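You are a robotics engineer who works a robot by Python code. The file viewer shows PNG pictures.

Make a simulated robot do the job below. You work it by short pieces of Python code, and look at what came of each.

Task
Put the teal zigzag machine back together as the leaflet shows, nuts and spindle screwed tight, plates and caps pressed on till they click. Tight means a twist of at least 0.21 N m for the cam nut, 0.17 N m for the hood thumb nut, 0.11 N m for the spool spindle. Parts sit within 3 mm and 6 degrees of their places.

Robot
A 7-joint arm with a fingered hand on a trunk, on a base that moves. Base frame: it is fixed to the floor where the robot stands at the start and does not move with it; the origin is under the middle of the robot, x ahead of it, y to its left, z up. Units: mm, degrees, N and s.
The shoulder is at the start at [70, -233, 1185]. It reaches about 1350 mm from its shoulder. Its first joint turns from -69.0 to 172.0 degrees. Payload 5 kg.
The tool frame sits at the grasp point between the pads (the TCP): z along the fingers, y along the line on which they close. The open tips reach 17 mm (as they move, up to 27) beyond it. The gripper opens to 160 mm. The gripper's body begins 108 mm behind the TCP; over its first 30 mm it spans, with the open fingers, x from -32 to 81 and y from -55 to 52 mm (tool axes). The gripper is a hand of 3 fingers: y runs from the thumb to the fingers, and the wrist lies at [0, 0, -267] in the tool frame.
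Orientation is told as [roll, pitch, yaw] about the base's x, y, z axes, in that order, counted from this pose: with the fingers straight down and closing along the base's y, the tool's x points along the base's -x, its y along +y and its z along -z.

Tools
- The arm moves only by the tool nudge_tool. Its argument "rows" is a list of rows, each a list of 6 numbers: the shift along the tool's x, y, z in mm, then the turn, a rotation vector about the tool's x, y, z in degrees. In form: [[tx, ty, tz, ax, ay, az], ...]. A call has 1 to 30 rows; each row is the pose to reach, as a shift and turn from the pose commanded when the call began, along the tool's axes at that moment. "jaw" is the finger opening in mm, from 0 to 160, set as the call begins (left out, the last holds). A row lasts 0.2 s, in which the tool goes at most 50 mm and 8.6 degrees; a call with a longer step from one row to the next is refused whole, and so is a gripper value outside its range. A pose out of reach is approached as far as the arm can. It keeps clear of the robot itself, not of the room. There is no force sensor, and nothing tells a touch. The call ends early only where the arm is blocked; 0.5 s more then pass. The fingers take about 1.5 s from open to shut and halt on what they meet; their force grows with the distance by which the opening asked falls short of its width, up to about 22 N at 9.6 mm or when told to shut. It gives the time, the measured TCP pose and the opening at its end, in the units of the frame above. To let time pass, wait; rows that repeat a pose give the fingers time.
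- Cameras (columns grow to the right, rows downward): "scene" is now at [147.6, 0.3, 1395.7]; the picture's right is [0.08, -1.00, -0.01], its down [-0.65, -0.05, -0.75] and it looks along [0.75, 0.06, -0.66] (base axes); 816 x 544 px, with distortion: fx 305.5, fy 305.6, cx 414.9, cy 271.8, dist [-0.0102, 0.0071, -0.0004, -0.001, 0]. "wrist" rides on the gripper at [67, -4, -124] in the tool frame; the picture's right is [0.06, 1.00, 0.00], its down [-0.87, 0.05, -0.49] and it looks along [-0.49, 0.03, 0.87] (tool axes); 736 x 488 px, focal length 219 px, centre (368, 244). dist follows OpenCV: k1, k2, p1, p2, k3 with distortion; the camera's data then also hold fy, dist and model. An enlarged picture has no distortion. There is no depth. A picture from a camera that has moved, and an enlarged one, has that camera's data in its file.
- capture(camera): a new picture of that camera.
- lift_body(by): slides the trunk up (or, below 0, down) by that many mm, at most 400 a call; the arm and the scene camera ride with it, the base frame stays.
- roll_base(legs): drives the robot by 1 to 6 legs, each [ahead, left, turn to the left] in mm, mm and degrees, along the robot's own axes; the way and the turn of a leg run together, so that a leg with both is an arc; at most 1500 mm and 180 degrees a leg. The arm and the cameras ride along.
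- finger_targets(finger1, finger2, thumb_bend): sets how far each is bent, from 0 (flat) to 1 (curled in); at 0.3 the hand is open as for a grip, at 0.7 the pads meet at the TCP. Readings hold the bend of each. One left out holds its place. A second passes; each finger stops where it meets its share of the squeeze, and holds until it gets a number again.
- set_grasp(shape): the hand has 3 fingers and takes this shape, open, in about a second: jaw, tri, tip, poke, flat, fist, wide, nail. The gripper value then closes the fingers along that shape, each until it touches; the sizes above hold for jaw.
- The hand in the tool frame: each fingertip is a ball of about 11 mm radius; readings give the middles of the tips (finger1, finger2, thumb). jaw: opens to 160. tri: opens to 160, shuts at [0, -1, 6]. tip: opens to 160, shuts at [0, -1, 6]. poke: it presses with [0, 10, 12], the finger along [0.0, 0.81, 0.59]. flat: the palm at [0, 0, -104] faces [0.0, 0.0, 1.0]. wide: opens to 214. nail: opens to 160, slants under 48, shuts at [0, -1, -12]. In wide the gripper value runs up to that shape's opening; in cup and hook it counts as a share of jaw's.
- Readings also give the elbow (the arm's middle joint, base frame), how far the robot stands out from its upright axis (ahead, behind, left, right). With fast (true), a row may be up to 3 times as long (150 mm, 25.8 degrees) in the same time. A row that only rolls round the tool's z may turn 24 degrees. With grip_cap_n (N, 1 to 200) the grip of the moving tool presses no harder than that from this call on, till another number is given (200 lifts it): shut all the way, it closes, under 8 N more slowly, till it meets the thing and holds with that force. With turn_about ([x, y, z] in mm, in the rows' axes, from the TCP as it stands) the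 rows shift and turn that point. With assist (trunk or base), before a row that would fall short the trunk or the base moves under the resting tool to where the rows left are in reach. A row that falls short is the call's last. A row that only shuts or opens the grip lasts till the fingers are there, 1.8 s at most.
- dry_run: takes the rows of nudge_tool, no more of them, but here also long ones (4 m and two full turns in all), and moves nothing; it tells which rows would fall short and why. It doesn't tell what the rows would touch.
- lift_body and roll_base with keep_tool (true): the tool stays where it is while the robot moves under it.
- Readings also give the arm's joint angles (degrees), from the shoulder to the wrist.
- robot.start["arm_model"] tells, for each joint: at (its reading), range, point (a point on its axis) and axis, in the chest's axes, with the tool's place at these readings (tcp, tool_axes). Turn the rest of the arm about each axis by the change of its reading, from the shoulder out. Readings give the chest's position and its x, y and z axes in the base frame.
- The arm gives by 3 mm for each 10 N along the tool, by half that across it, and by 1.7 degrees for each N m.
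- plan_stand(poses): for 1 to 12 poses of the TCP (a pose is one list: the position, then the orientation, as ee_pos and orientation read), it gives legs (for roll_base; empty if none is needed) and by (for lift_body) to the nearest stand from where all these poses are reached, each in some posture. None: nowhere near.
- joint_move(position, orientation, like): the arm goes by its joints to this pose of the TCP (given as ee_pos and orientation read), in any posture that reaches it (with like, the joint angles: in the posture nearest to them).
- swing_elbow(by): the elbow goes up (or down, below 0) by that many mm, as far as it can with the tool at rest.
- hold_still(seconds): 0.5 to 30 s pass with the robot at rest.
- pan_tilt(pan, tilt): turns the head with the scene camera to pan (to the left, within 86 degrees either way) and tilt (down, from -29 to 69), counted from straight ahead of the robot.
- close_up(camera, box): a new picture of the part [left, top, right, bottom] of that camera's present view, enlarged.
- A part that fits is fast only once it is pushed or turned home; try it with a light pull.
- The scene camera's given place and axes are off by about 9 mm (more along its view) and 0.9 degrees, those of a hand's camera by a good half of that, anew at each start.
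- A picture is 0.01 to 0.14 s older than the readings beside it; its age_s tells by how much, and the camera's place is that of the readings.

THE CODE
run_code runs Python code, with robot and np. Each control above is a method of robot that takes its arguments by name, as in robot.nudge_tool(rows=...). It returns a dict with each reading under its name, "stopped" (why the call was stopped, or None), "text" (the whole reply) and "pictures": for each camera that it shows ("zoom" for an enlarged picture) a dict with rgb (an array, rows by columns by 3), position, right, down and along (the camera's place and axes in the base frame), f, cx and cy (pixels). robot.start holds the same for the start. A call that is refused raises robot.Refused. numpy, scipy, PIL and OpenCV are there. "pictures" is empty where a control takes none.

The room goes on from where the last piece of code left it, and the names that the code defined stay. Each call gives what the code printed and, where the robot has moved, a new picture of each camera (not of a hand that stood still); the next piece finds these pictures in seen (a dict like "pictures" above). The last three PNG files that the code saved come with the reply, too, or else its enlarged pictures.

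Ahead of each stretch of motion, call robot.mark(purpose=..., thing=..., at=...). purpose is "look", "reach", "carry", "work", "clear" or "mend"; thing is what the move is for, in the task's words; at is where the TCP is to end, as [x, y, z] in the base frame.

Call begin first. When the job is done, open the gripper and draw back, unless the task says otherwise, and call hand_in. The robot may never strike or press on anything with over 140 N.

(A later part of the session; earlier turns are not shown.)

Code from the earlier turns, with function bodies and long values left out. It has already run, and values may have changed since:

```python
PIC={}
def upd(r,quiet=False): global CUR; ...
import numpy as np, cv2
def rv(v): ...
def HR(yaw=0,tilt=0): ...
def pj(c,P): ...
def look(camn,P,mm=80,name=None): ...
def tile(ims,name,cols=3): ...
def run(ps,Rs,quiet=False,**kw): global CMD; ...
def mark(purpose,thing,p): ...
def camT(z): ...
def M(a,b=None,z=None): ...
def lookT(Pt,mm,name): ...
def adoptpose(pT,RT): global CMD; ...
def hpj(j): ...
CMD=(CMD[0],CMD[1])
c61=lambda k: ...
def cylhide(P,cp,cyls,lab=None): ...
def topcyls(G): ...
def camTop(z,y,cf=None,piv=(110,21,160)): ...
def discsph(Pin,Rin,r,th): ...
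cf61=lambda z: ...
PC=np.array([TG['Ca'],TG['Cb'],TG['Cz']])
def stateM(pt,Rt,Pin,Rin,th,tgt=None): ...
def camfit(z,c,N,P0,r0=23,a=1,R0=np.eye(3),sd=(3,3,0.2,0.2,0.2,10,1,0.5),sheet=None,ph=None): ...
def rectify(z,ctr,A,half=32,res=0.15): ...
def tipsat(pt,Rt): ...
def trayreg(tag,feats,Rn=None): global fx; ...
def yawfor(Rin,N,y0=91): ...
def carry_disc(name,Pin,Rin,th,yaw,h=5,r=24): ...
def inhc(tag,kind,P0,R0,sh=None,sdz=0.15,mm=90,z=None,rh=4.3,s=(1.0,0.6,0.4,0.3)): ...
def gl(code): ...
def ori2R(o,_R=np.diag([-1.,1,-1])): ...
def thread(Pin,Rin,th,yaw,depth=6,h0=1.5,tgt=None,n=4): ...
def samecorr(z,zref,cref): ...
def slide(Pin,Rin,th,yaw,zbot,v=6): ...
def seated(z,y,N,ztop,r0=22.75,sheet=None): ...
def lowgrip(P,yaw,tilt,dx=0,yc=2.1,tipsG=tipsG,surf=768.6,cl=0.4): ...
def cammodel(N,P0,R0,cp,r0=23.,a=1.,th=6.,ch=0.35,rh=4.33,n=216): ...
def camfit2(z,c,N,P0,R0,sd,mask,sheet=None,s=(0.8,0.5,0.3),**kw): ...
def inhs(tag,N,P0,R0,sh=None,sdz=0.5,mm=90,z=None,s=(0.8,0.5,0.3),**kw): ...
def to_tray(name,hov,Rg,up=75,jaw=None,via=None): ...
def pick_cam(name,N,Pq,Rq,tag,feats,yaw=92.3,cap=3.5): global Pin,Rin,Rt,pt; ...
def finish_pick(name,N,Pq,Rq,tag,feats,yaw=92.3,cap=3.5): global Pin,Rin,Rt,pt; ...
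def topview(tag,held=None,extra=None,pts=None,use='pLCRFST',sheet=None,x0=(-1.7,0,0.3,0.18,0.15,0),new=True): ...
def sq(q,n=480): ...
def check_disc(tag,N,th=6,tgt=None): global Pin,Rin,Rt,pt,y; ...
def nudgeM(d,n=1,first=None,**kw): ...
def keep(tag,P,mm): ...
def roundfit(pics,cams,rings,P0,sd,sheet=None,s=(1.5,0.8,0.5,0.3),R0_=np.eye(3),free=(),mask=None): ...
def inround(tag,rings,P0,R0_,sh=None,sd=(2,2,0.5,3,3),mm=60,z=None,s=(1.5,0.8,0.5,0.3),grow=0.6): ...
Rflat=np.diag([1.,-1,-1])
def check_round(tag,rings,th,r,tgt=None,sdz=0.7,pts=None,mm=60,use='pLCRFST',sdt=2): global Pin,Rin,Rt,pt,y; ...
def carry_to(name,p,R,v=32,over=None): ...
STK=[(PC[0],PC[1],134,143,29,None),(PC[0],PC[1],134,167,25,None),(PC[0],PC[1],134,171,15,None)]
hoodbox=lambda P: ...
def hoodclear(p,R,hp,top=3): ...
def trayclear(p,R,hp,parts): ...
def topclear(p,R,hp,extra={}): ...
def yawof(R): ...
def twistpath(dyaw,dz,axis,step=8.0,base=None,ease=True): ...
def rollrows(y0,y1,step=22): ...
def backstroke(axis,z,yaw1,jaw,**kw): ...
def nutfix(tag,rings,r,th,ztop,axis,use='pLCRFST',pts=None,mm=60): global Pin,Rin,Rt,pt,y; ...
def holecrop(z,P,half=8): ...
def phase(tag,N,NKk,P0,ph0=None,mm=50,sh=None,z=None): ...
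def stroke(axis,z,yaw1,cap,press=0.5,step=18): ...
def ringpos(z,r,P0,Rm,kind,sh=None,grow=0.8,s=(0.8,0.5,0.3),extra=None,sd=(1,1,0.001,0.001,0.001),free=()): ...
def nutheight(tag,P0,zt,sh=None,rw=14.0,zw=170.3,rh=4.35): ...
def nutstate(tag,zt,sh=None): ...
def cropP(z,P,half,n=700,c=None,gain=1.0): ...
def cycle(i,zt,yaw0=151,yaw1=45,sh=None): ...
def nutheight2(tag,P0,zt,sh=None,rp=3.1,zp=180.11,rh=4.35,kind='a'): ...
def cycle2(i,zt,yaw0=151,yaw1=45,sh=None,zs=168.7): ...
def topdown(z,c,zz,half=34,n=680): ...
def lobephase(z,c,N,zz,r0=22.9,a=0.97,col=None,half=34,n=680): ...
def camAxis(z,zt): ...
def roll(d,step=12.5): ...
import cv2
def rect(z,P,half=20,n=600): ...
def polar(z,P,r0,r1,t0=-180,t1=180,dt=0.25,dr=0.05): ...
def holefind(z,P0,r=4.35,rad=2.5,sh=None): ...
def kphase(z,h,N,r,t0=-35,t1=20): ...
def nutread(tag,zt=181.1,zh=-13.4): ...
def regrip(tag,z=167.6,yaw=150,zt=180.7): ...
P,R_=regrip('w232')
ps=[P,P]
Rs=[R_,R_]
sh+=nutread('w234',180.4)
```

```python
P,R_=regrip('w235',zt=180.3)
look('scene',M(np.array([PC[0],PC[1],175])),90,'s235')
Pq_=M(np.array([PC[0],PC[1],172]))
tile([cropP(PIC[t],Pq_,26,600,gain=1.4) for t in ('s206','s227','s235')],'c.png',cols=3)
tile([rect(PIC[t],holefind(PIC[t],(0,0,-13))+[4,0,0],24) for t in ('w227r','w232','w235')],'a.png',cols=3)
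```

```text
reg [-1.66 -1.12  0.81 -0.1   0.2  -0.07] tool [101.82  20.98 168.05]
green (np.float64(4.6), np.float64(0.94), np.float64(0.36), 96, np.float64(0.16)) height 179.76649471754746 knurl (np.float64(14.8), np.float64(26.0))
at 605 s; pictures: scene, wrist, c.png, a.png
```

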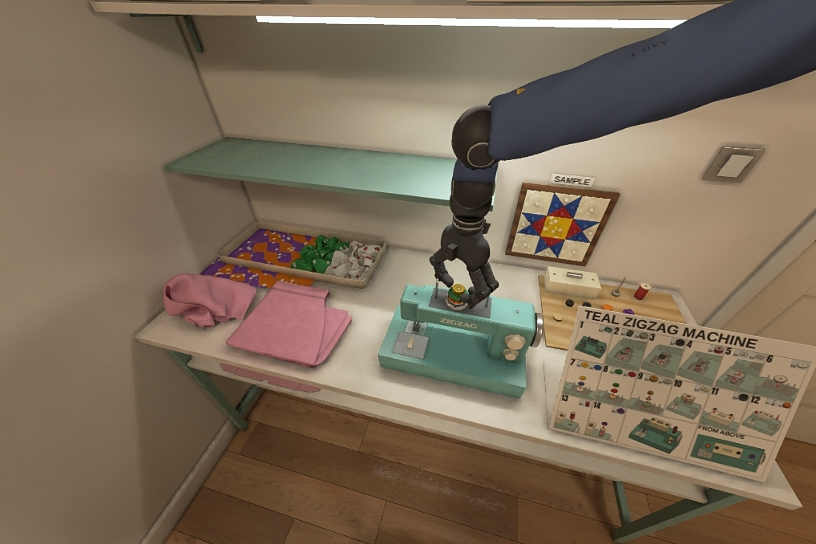

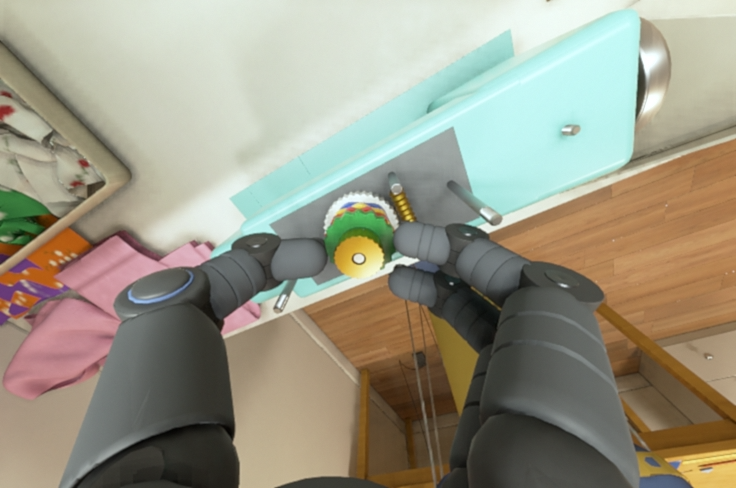

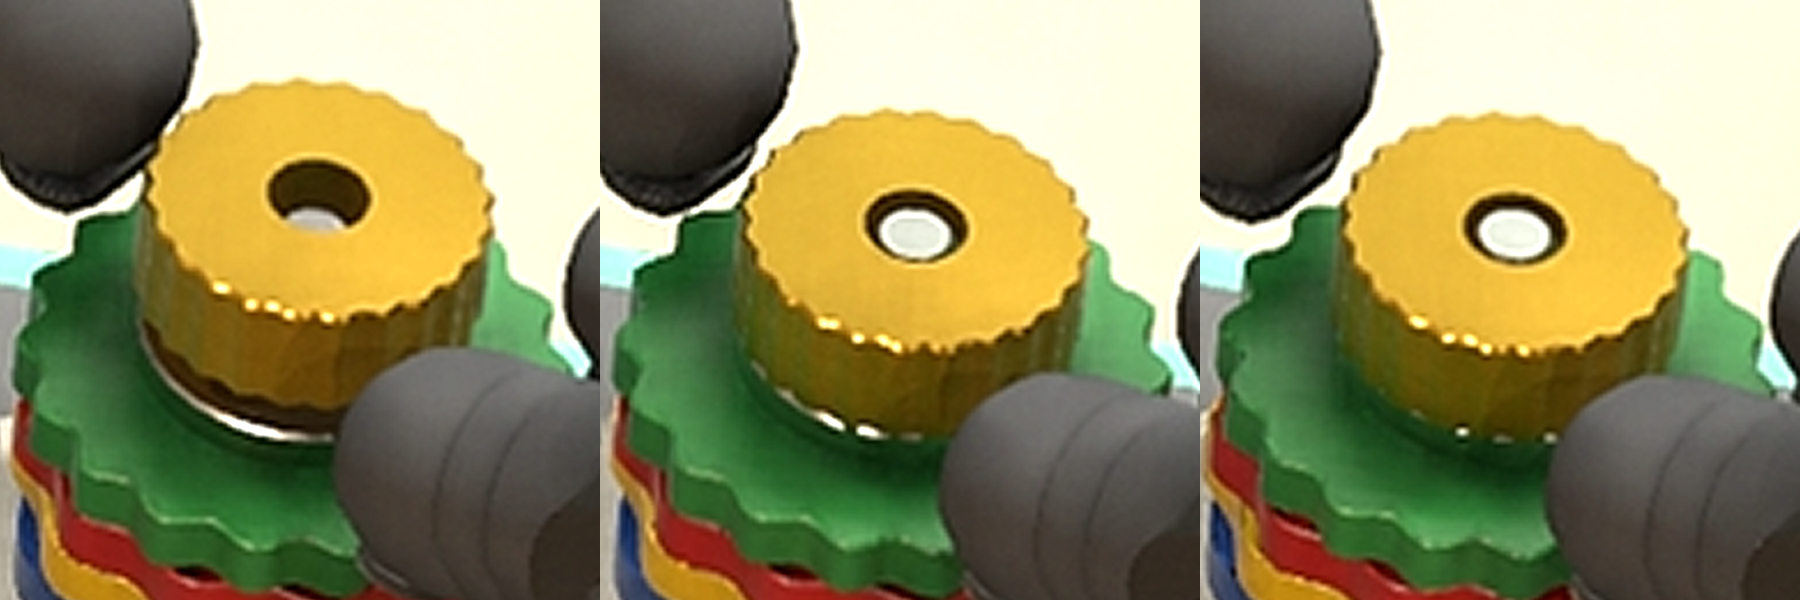

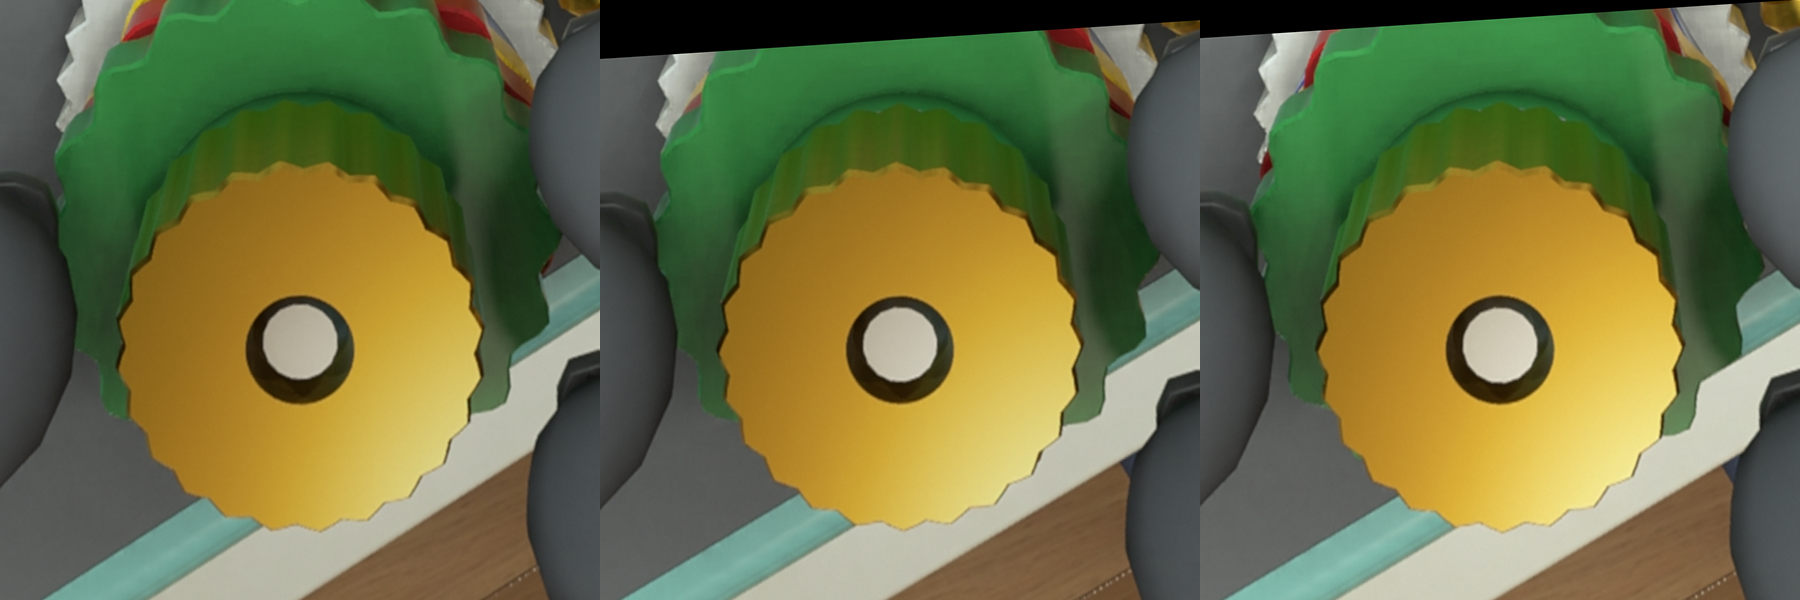

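```python
def discoff(z,h):
    im=rect(z,h,6,480).astype(float); g=im[...,2]; n=480; yy,xx=np.mgrid[:n,:n]; rr=np.hypot(xx-239.5,yy-239.5)/40
    hi=np.median(g[rr<1.5]); ring=g[(rr>3.6)&(rr<4.1)]; lo=np.percentile(ring,30)
    m=(g>(hi+lo)/2)&(rr<4.15); nl,lab=cv2.connectedComponents(m.astype(np.uint8)); m=lab==lab[235,240]
    ox=(239.5-yy[m].mean())/40; oy=(xx[m].mean()-239.5)/40; C=np.array(camT(z)['position'])-h
    return ox*(-C[2])/C[0]/(1-0), round(oy,2), round(np.sqrt(m.sum()/np.pi)/40,2)
for t in ('w216b','w221g','w222','w223','w224','w226','w227r','w228','w229','w230','w231','w232','w233','w234','w235'):
    z=PIC[t]; h=holefind(z,(0,0.5,-13)); d=discoff(z,h); print(t,round(180.11+d[0],2),d[1:])
z=PIC['w235t_2']; pt_,Rt_,y_=topview('w235t',extra=STK,new=False,held=discsph(np.array([0,0,-13.]),Rflat,15,11))
z2=PIC['w227_2']; pt_,Rt_,y2=topview('w227',extra=STK,new=False,held=discsph(np.array([0,0,-13.]),Rflat,15,11))
tile([topdown(z2,camTop(z2,y2),152,36,700),topdown(z,camTop(z,y_),152,36,700)],'a.png',cols=2)
```

```text
w216b 181.46 (np.float64(0.03), np.float64(3.06))
w221g 181.46 (np.float64(0.05), np.float64(2.98))
w222 181.47 (np.float64(0.04), np.float64(2.98))
w223 181.34 (np.float64(0.03), np.float64(3.0))
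w224 181.16 (np.float64(0.01), np.float64(3.03))
w226 181.05 (np.float64(0.0), np.float64(3.0))
w227r 181.08 (np.float64(0.04), np.float64(3.0))
w228 181.1 (np.float64(0.03), np.float64(3.02))
w229 181.05 (np.float64(0.11), np.float64(3.05))
w230 180.85 (np.float64(0.01), np.float64(3.02))
w231 180.75 (np.float64(0.0), np.float64(3.01))
w232 180.76 (np.float64(0.03), np.float64(2.98))
w233 180.75 (np.float64(-0.0), np.float64(3.07))
w234 180.58 (np.float64(0.01), np.float64(3.09))
w235 180.68 (np.float64(0.03), np.float64(3.01))
reg [-1.66 -1.12  0.81 -0.1   0.2  -0.07] tool [101.82  20.98 168.05]
reg [-2.41 -2.53  0.33  0.07  0.32 -0.01] tool [102.26  21.91 168.07]
at 605 s; pictures: a.png
```

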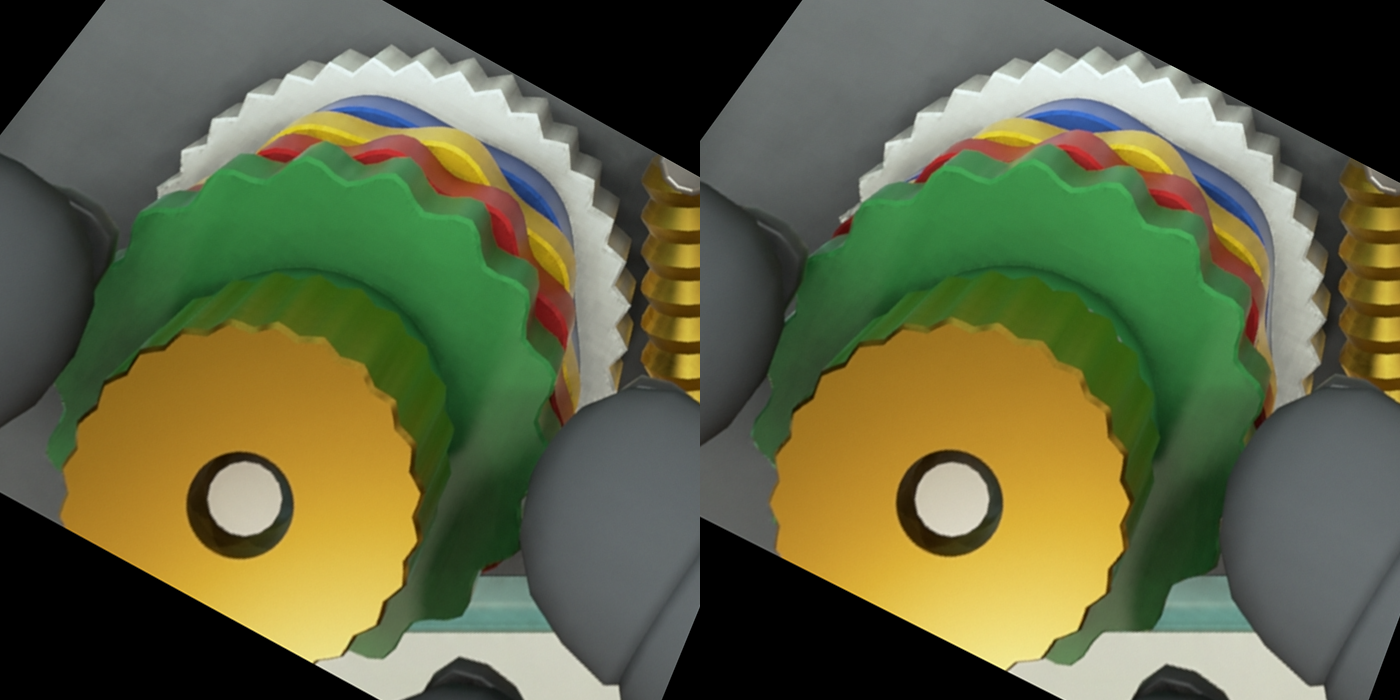

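```python
hp=hpj(160)
for yaw in (150,): print(topclear(M(np.array([PC[0],PC[1],186])),HR(yaw,0),hp),topclear(M(np.array([PC[0],PC[1],186])),HR(yaw,0),hpj(40)))
for yaw in (170,160,150,50,40): print(yaw,topclear(M(np.array([PC[0],PC[1],186])),HR(yaw,0),hpj(24),{'cams':('cyl',PC[0],PC[1],24,166.4)}))
R_=CMD[1]; P=M(np.array([PC[0],PC[1],186.4]))
mark('work','cam nut',P)
run([P],[R_])
upd(robot.set_grasp(shape='tip'))
run([P],[R_],jaw=38,grip_cap_n=22)
zz=lookT([0,0,5.7],70,'w236'); h=holefind(zz,(0,0,5.7)); print(h,kphase(zz,h,24,15.0),180.11+discoff(zz,h)[0])
pt,Rt,y=topview('w236t',extra=STK,held=discsph(h,Rflat,15,11)); tile([rect(zz,h,30)],'a.png',cols=1)
```

```text
[('L', 29.8, 'thm'), ('R', 16.4, 'f1d'), ('F', 62.3, 'f1d')] [('L', 10.9, 'thd'), ('R', 9.2, 'f1d'), ('F', 16.1, 'f1tip')]
170 [('L', 1.7, 'thd'), ('R', 9.7, 'f1m'), ('F', 7.7, 'f1tip'), ('cams', 3.0, 'f2tip')]
160 [('L', 6.1, 'thd'), ('R', 8.6, 'f1m'), ('F', 10.2, 'f1tip'), ('cams', 3.0, 'f1tip')]
150 [('L', 11.7, 'thd'), ('R', 11.4, 'f1m'), ('F', 13.7, 'f1tip'), ('cams', 3.0, 'f1tip')]
50 [('L', 9.3, 'f2d'), ('R', 37.2, 'thm'), ('F', 10.8, 'thtip'), ('cams', 3.0, 'f1tip')]
40 [('L', 2.2, 'f2d'), ('R', 30.6, 'thm'), ('F', 9.6, 'thtip'), ('cams', 3.0, 'f2tip')]
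t 605.9 stop None T [  73.03  481.88 1009.5 ] ori [-0.3, 0.2, -178.4] w 37.3 tips [[14.8, 28.5, -11.9], [-16.0, 28.9, -12.0], [0.0, -29.9, -13.1]] q [120.5, 23.2, -119.5, 116.3, -63.1, 17.4, -50.1] elb [ 463.82  417.47 1540.1 ]
  err [-1.11 -1.74  1.74] [0.32 0.16 0.  ]
t 606.8 stop None T [  73.58  482.02 1008.5 ] ori [-0.3, 0.1, -178.4] w 159.7 tips [[15.4, 89.9, 7.5], [-15.2, 89.9, 6.8], [0.3, -89.9, 5.9]] q [120.5, 23.2, -119.5, 116.3, -63.1, 17.5, -50.1] elb [ 463.82  417.47 1540.1 ]
t 609.3 stop None T [  73.58  482.02 1008.5 ] ori [-0.3, 0.1, -178.4] w 36.6 tips [[14.6, 26.5, 6.2], [-14.7, 27.0, 5.7], [0.3, -29.7, 4.5]] q [120.5, 23.2, -119.5, 116.3, -63.1, 17.5, -50.1] elb [ 463.82  417.47 1540.1 ]
  err [-0.56 -1.61  0.74] [0.24 0.21 0.  ]
[0.73 0.73 5.7 ] (np.float64(14.5), np.float64(22.6)) 180.68118391564246
reg [-1.22 -1.18  0.37 -0.02  0.17 -0.12] tool [100.63  20.77 186.21]
at 609 s; pictures: scene, wrist, a.png
```

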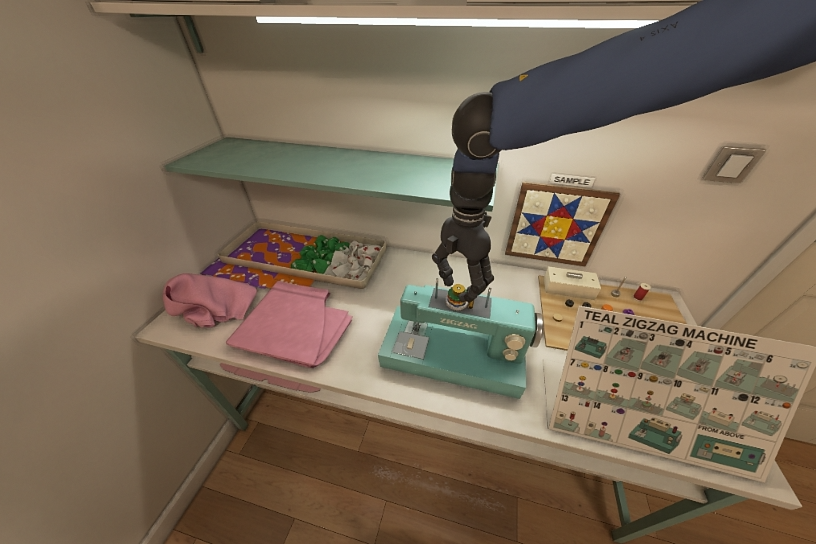

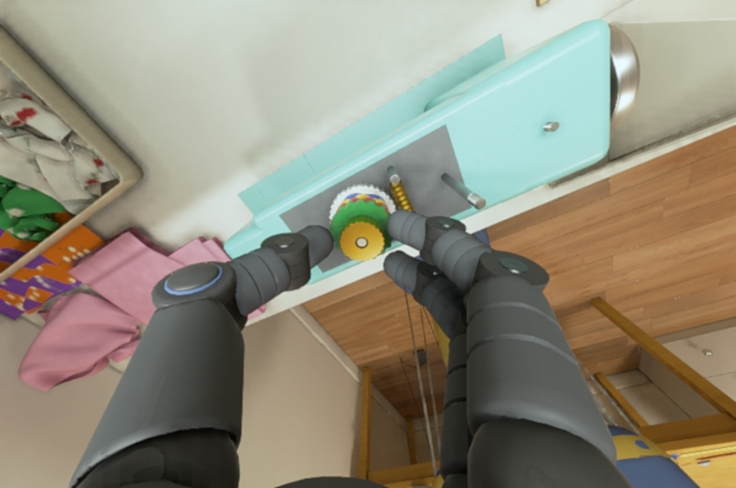

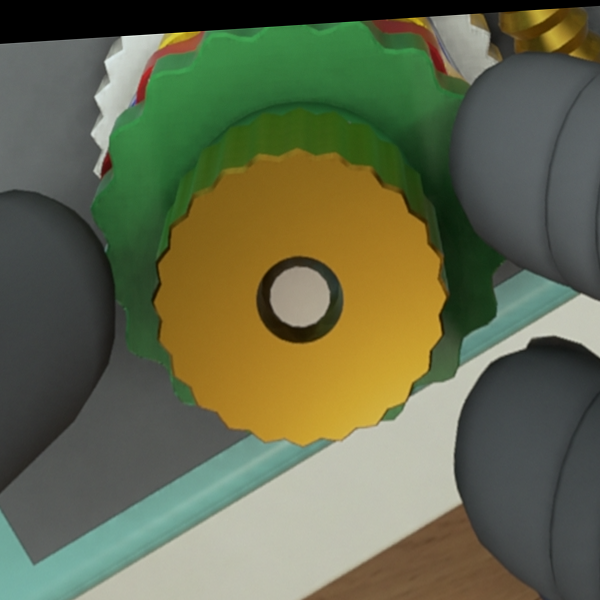

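```python
adoptpose(pt+0.15*(CMD[0]-pt),CMD[1]); R_=CMD[1]; P=M(np.array([PC[0],PC[1],185.9]))
run([P,P],[R_,R_],jaw=0,grip_cap_n=200)
def nutread(tag,zh=5.3):
    z=lookT([0,0,zh],70,tag); h=holefind(z,(0,0,zh))
    print(tag,'height',round(180.11+discoff(z,h)[0],2),'hole',h,'knurl',kphase(z,h,24,15.0))
    return [rect(z,h,26)]
sh=nutread('w237'); roll(10); sh+=nutread('w238'); roll(10); sh+=nutread('w239'); tile(sh,'a.png',cols=3)
```

```text
t 611.7 stop None T [  74.43  483.02 1008.  ] ori [-0.2, 0.1, -178.6] w 20.8 tips [[14.8, 16.0, 6.4], [-14.8, 17.5, 6.4], [-0.2, -22.7, 4.1]] q [120.5, 23.4, -119.6, 116.3, -63.1, 17.4, -50.0] elb [ 467.66  418.74 1541.  ]
  err [ 0.3  -0.61  0.74] [ 0.19  0.12 -0.2 ]
w237 height 180.62 hole [-0.17  0.1   5.3 ] knurl (np.float64(13.3), np.float64(24.4))
t 612.3 stop None T [  74.45  483.24 1008.2 ] ori [-0.3, -0.2, 171.6] w 20.8 tips [[15.1, 14.7, 5.9], [-15.2, 15.9, 4.7], [-0.2, -22.7, 4.1]] q [119.7, 23.8, -118.5, 116.2, -64.1, 17.1, -40.5] elb [ 469.79  419.54 1533.2 ]
  err [ 0.32 -0.38  0.94] [ 0.04  0.36 -0.  ]
w238 height 180.63 hole [-0.27  0.23  5.3 ] knurl (np.float64(5.3), np.float64(20.7))
t 612.9 stop None T [  74.86  483.34 1008.5 ] ori [-0.5, -0.1, 162.1] w 20.8 tips [[14.7, 14.4, 5.1], [-15.2, 15.9, 4.7], [0.3, -22.2, 2.3]] q [119.6, 24.0, -118.1, 116.4, -64.4, 16.9, -31.0] elb [ 471.3   420.85 1532.  ]
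  err [ 0.73 -0.28  1.24] [0.32 0.4  0.5 ]
w239 height 180.63 hole [-0.45  0.09  5.3 ] knurl (np.float64(0.2), np.float64(26.6))
at 613 s; pictures: scene, wrist, a.png
```

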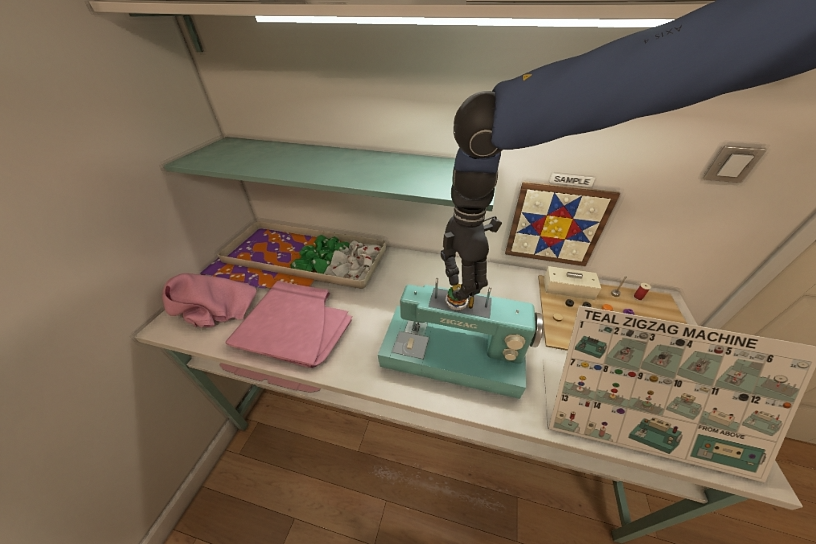

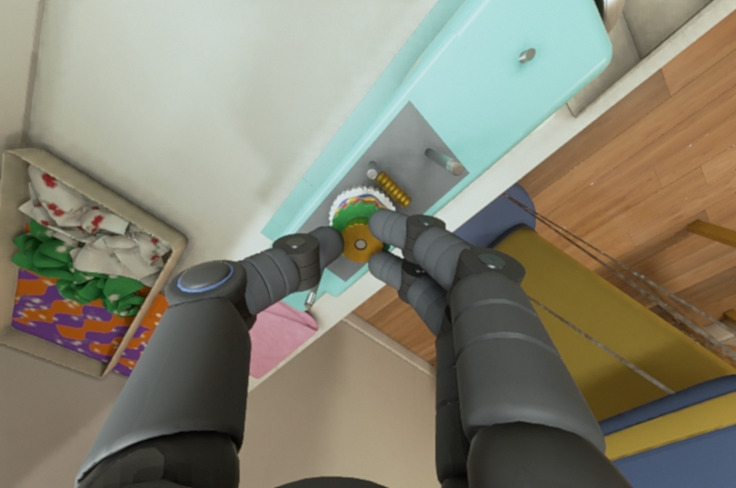

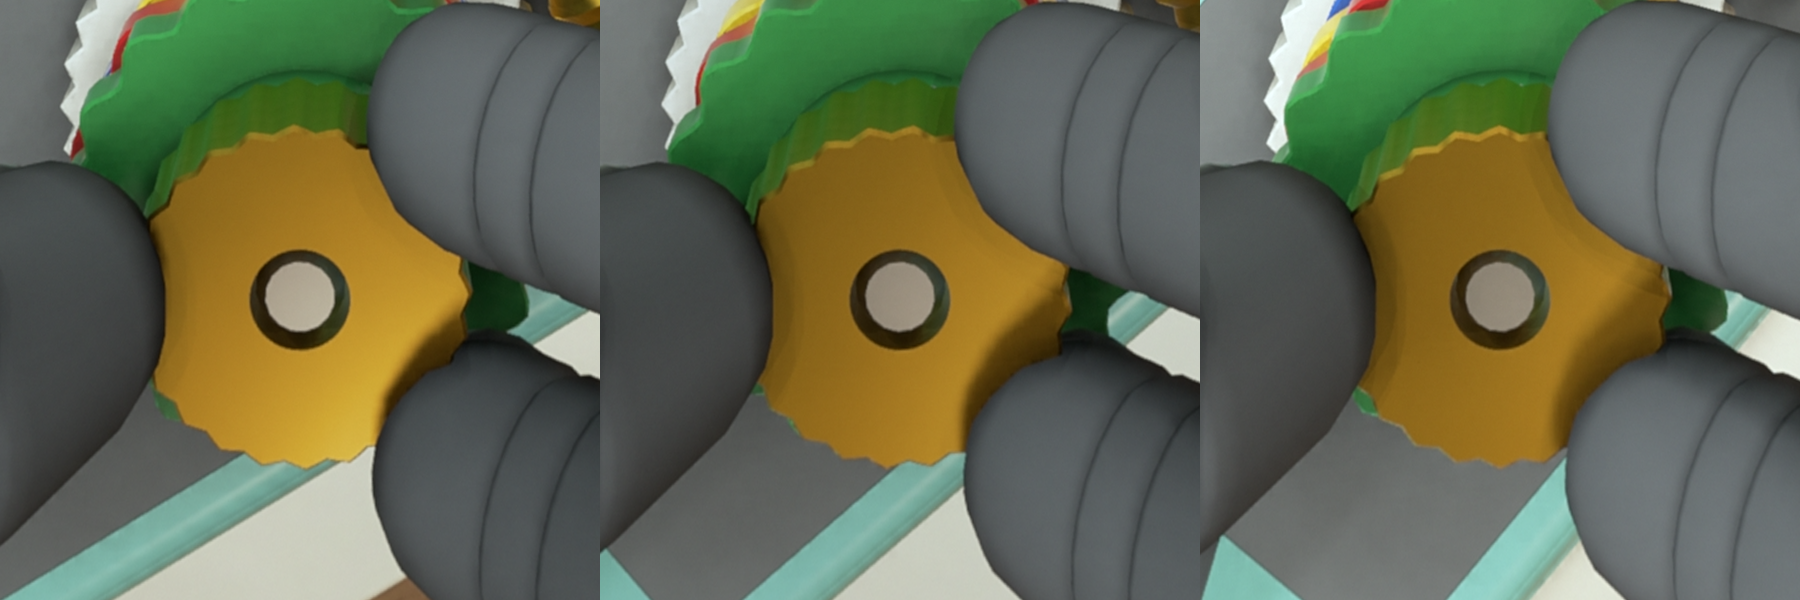

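```python
roll(10); sh=nutread('w240'); roll(10); sh+=nutread('w241'); tile(sh,'a.png',cols=2)
```

```text
t 613.4 stop None T [  74.88  482.98 1009.7 ] ori [-0.6, 0.0, 151.9] w 20.7 tips [[14.7, 14.4, 5.1], [-15.2, 15.9, 4.7], [0.3, -22.2, 2.3]] q [119.0, 24.3, -117.0, 116.4, -65.6, 16.4, -20.8] elb [ 473.9   424.88 1528.  ]
  err [ 0.74 -0.65  2.44] [0.52 0.3  0.3 ]
w240 height 180.61 hole [0.24 0.08 5.3 ] knurl (np.float64(8.7), np.float64(23.6))
t 614.1 stop None T [  75.56  482.56 1012.7 ] ori [-0.7, 0.1, 142.0] w 17.4 tips [[15.0, 12.2, 5.1], [-14.8, 12.9, 4.1], [0.2, -15.0, 1.5]] q [118.4, 24.5, -115.9, 116.3, -66.9, 16.3, -11.0] elb [ 475.16  427.51 1526.3 ]
  err [ 1.42 -1.06  5.44] [0.69 0.15 0.4 ]
w241 height 180.83 hole [ 2.   -1.37  5.3 ] knurl (np.float64(0.9), np.float64(14.3))
at 614 s; pictures: scene, wrist, a.png
```

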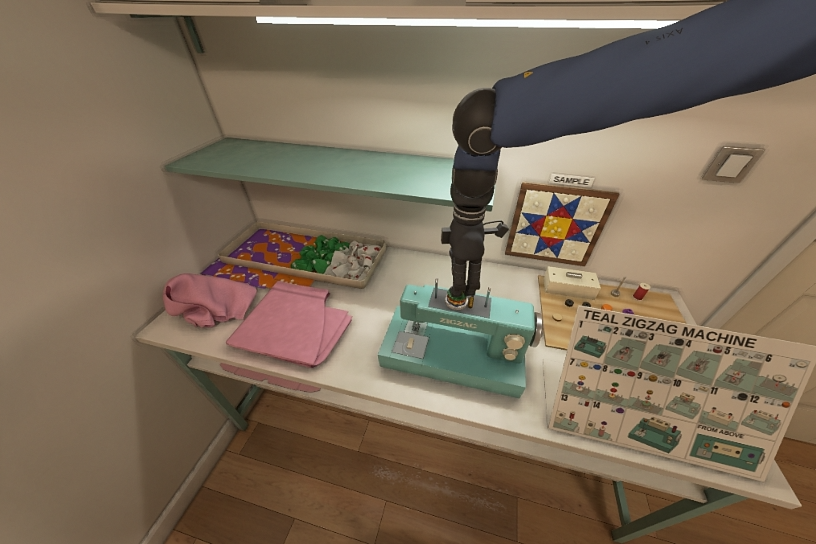

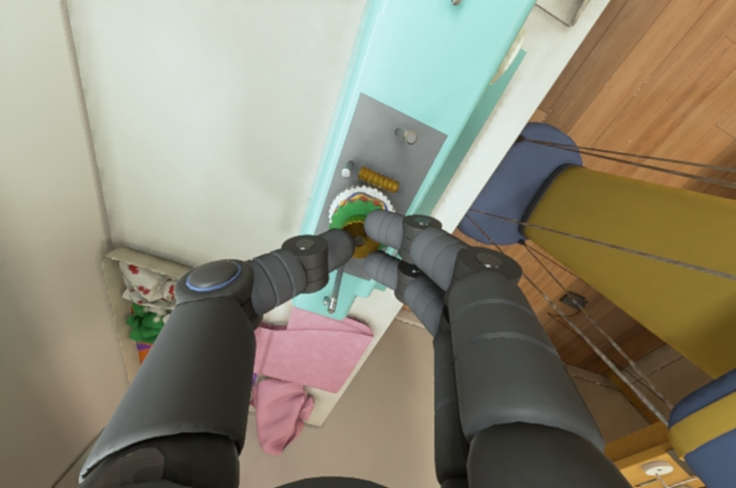

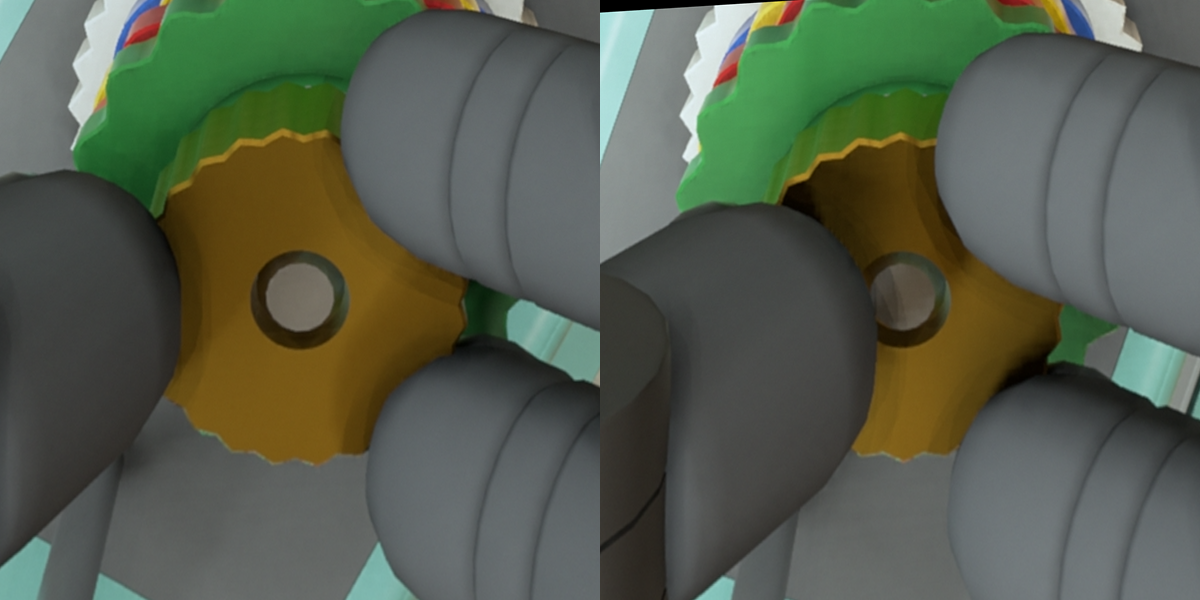

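```python
p0,R_=CMD; P=M(np.array([PC[0],PC[1],184.4]))
run([p0+[0,0,3],p0+[0,0,3],P],[R_,R_,R_],jaw=36)
zz=lookT([0,0,3.7],70,'w242'); h=holefind(zz,(0,0,3.7)); print(h,kphase(zz,h,24,15.0),180.11+discoff(zz,h)[0])
pt,Rt,y=topview('w242t',extra=STK,held=discsph(h,Rflat,15,11)); z=PIC['w242t_2']; print(yawof(Rt),'green',lobephase(z,camTop(z,y),18,166.4))
tile([topdown(z,camTop(z,y),166.4)],'a.png',cols=1)
```

```text
t 615.3 stop None T [  73.68  482.19 1006.6 ] ori [-0.4, 0.0, 141.6] w 37.9 tips [[15.2, 29.5, 6.3], [-14.8, 28.3, 6.7], [0.2, -31.3, 4.2]] q [118.3, 24.4, -116.4, 116.3, -66.3, 16.3, -10.6] elb [ 473.16  425.22 1520.9 ]
  err [-0.45 -1.44  0.84] [ 0.38  0.14 -0.  ]
[ 0.8  -0.85  3.7 ] (np.float64(13.4), np.float64(23.2)) 180.7146657574596
reg [-1.01 -0.67  0.05  0.13  0.24 -0.08] tool [101.64  20.16 185.27]
109.94635708335272 green (np.float64(3.1), np.float64(0.74), np.float64(0.42), 96, np.float64(0.41))
at 615 s; pictures: scene, wrist, a.png
```

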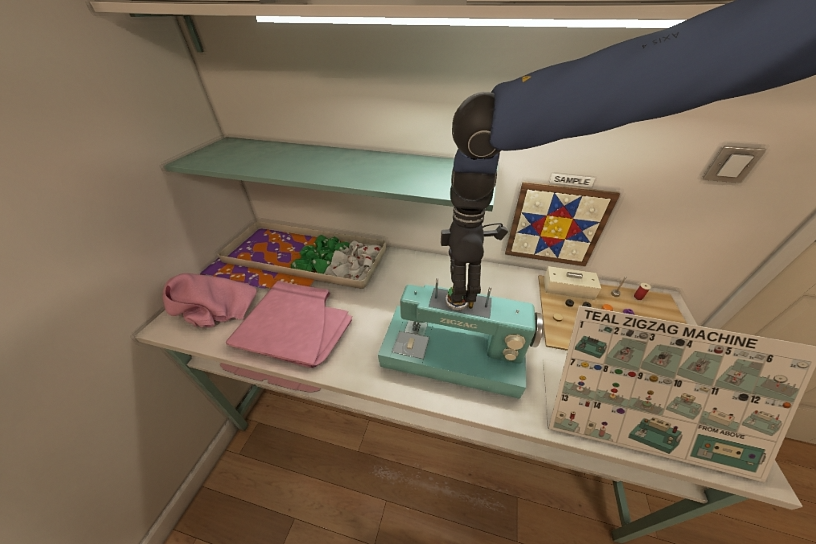

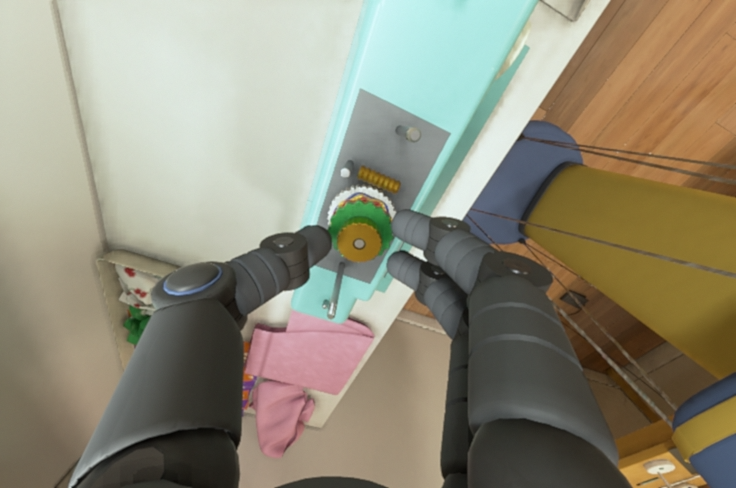

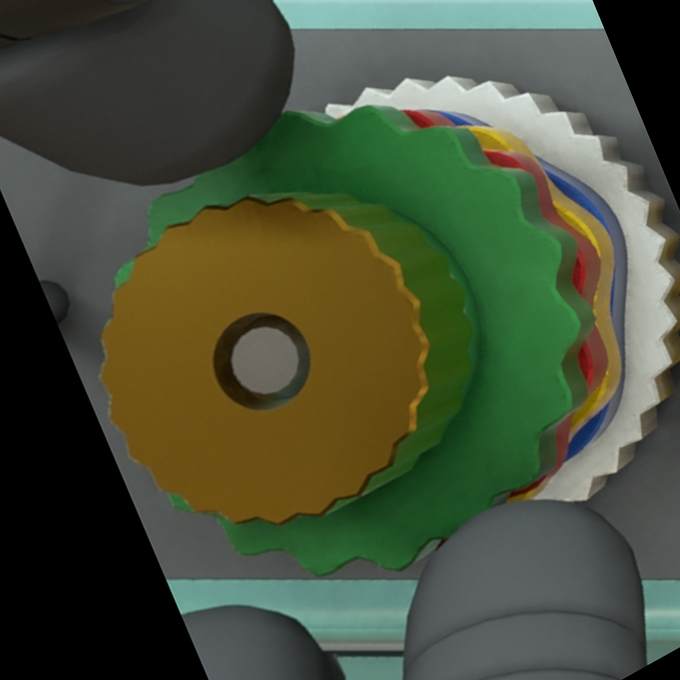

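```python
adoptpose(pt+0.15*(CMD[0]-pt),CMD[1]); R_=CMD[1]; P=M(np.array([PC[0],PC[1],184.2]))
run([P,P],[R_,R_],jaw=0,grip_cap_n=200)
sh=nutread('w243',3.6); roll(10); sh+=nutread('w244',3.6); roll(10); sh+=nutread('w245',3.6); tile(sh,'a.png',cols=3)
```

```text
t 616.2 stop None T [  72.67  483.98 1007.1 ] ori [-0.4, 0.0, 141.7] w 21.5 tips [[14.9, 20.4, 6.6], [-15.5, 19.7, 5.4], [-0.1, -23.4, 5.5]] q [118.2, 24.3, -116.5, 116.1, -66.3, 16.2, -10.8] elb [ 473.16  425.22 1520.9 ]
  err [-1.46  0.36  1.54] [0.38 0.14 0.1 ]
w243 height 180.61 hole [-0.5  -0.55  3.6 ] knurl (np.float64(6.4), np.float64(31.0))
t 617.2 stop None T [  73.91  485.22 1009.  ] ori [-0.6, -0.1, 131.6] w 16.4 tips [[15.1, 14.1, 6.7], [-14.0, 13.9, 6.8], [0.0, -22.0, 2.8]] q [117.7, 24.7, -115.4, 115.8, -67.4, 16.1, -1.2] elb [ 474.73  428.71 1515.7 ]
  err [-0.23  1.6   3.44] [ 0.57  0.2  -0.  ]
w244 height 180.67 hole [2.2  1.99 3.6 ] knurl (np.float64(8.9), np.float64(21.7))
t 617.9 stop None T [  72.25  482.72 1011.9 ] ori [-0.8, -0.7, 121.8] w 13.2 tips [[15.9, 13.4, 8.8], [-14.6, 11.0, 5.7], [0.3, -13.9, -0.3]] q [117.3, 25.1, -114.9, 116.2, -67.4, 15.7, 8.6] elb [ 481.54  429.1  1516.  ]
  err [-1.89 -0.91  6.34] [0.8 0.7 0.2]
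w245 height 179.97 hole [-2.04  2.56  3.6 ] knurl (np.float64(6.4), np.float64(3.7))
at 618 s; pictures: scene, wrist, a.png
```

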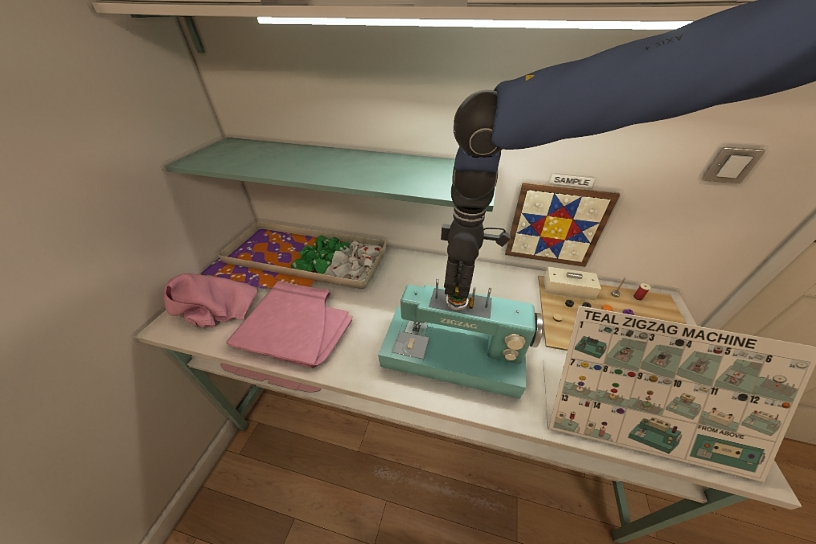

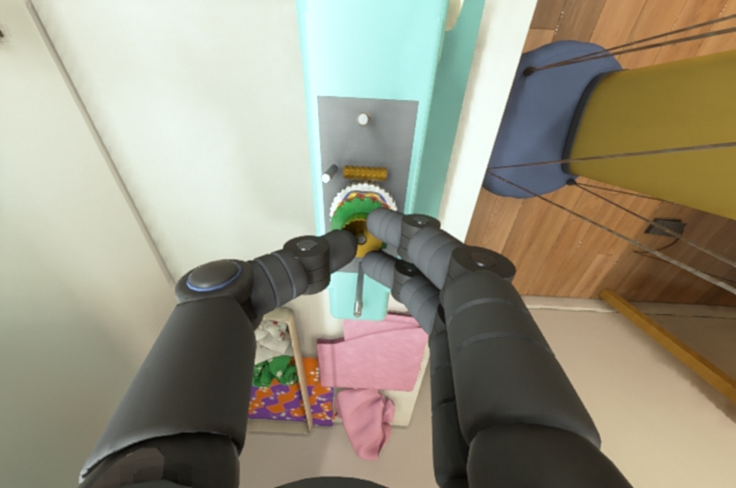

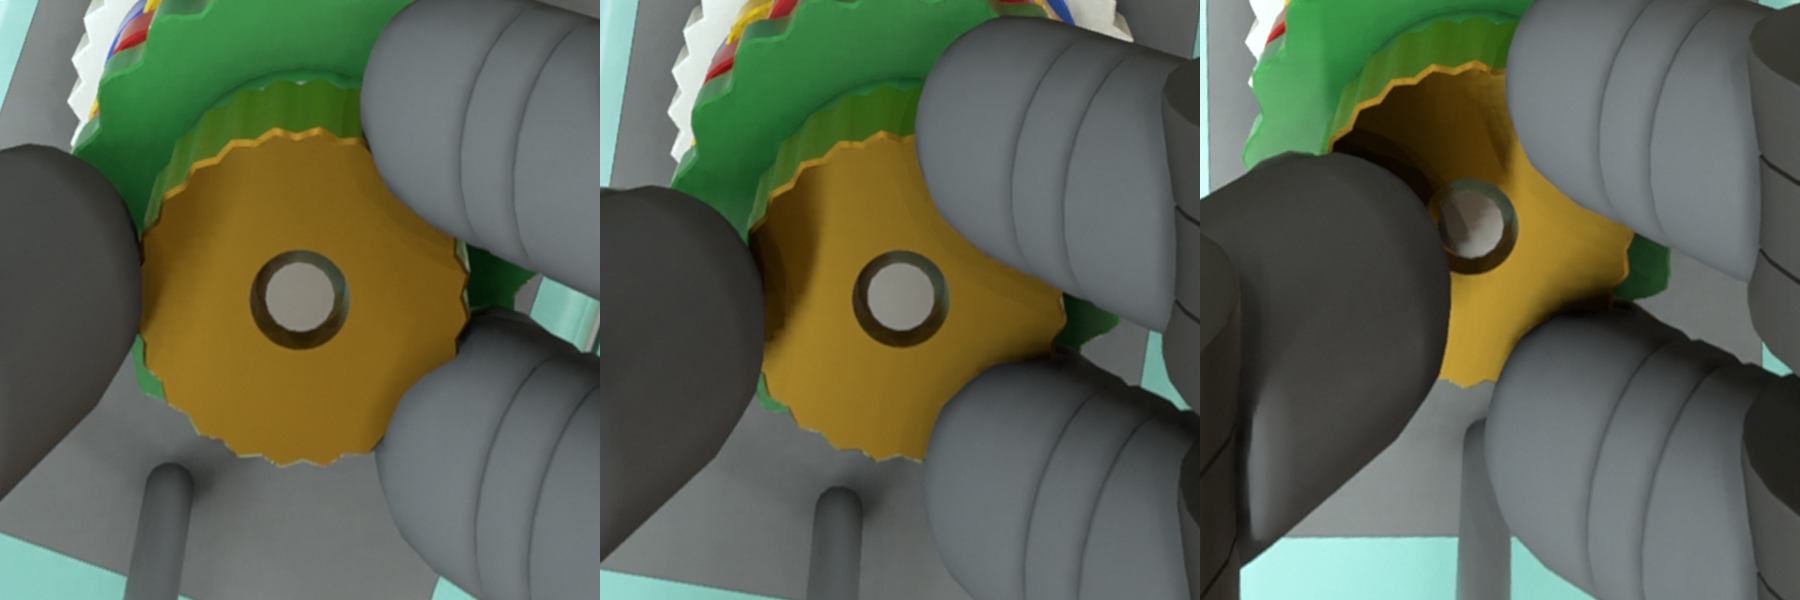

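```python
p0,R_=CMD
run([p0+[0,0,4],p0+[0,0,4]],[R_,R_],jaw=38)
zz=lookT([0,0,7.5],70,'w246'); h=holefind(zz,(0,0,7.5)); print(h,kphase(zz,h,24,15.0),180.11+discoff(zz,h)[0])
pt,Rt,y=topview('w246t',extra=STK,held=discsph(h,Rflat,15,11)); z=PIC['w246t_2']; print(yawof(Rt),'green',lobephase(z,camTop(z,y),18,166.4))
tile([topdown(z,camTop(z,y),166.4),rect(zz,h,26,680)],'a.png',cols=2)
```

```text
t 618.8 stop None T [  75.07  484.62 1010.5 ] ori [-0.3, -0.2, 121.6] w 39.4 tips [[14.9, 30.0, 6.8], [-15.3, 29.3, 6.5], [0.9, -34.3, 5.2]] q [117.3, 24.9, -114.9, 115.9, -67.8, 16.1, 8.8] elb [ 476.05  430.48 1510.6 ]
  err [0.93 1.   0.94] [ 0.3  0.2 -0. ]
[-0.98  1.93  7.5 ] (np.float64(1.3), np.float64(27.4)) 180.67791596939622
reg [-1.84 -1.34 -0.26  0.31  0.13 -0.03] tool [102.46  23.01 187.84]
89.8548402421751 green (np.float64(-8.2), np.float64(0.9), np.float64(0.4), 96, np.float64(0.11))
at 619 s; pictures: scene, wrist, a.png
```

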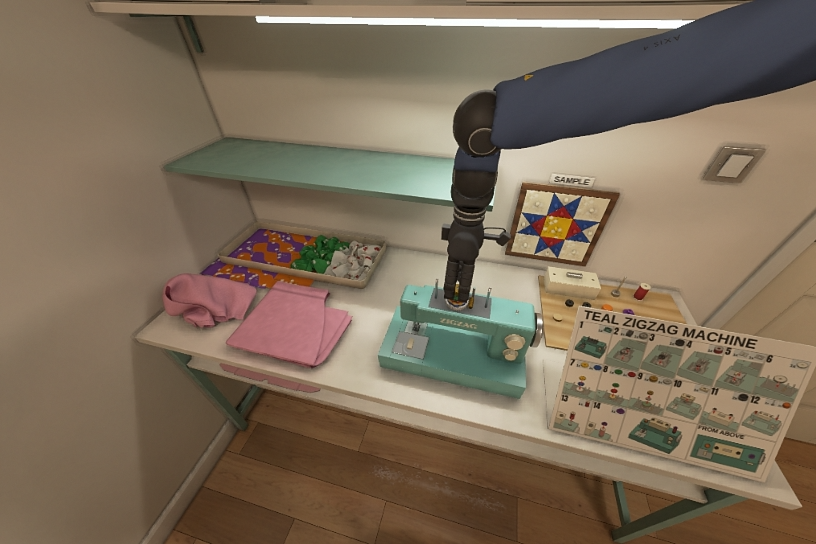

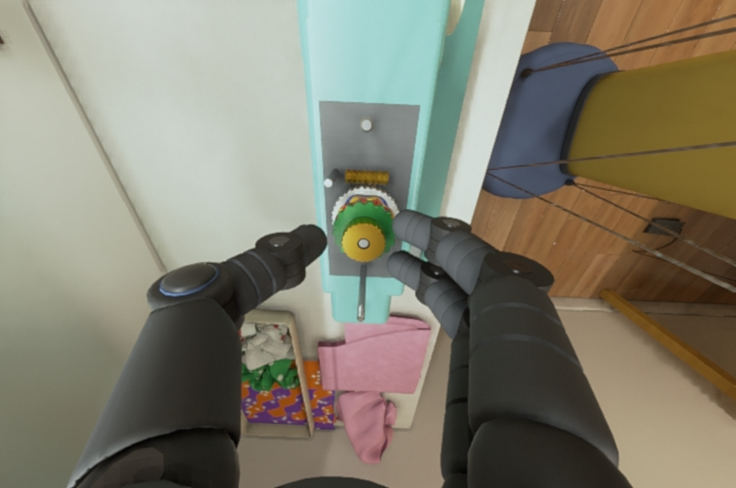

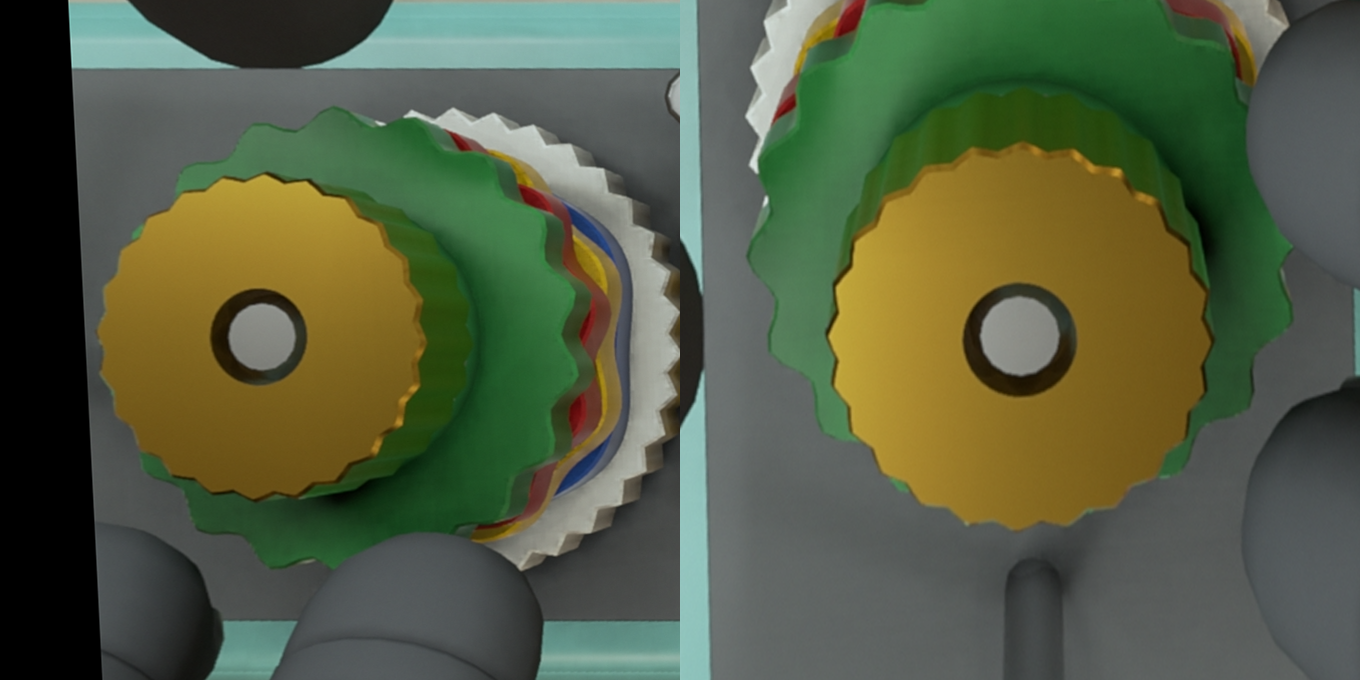

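```python
pt_,Rt_,y_=topview('w190',extra=STK,new=False,held=discsph(np.array([0,0,-14.]),Rflat,15,11))
zA,cA=PIC['w190_2'],camTop(PIC['w190_2'],y_); zB,cB=PIC['w246t_2'],camTop(PIC['w246t_2'],y)
def unroll(z,c,r=23.6,t0=-70,t1=70,z0=136,z1=168):
    t=np.radians(np.arange(t0,t1,0.1)); zz=np.arange(z1,z0,-0.08); Tt,Z=np.meshgrid(t,zz)
    uv=pj(c,M(np.c_[PC[0]+r*np.cos(Tt).ravel(),PC[1]+r*np.sin(Tt).ravel(),Z.ravel()])).reshape(*Tt.shape,2).astype(np.float32)
    im=cv2.remap(z['rgb'],uv[...,0],uv[...,1],cv2.INTER_CUBIC).copy()
    for k in range(t0,t1,10): im[:8 if k else 25,(k-t0)*10]=255
    return im
tile([unroll(zA,cA),unroll(zB,cB)],'a.png',cols=1)
```

```text
reg [-1.78 -0.99  0.76  0.18  0.23 -0.05] tool [101.23  21.68 165.24]
at 619 s; pictures: a.png
```

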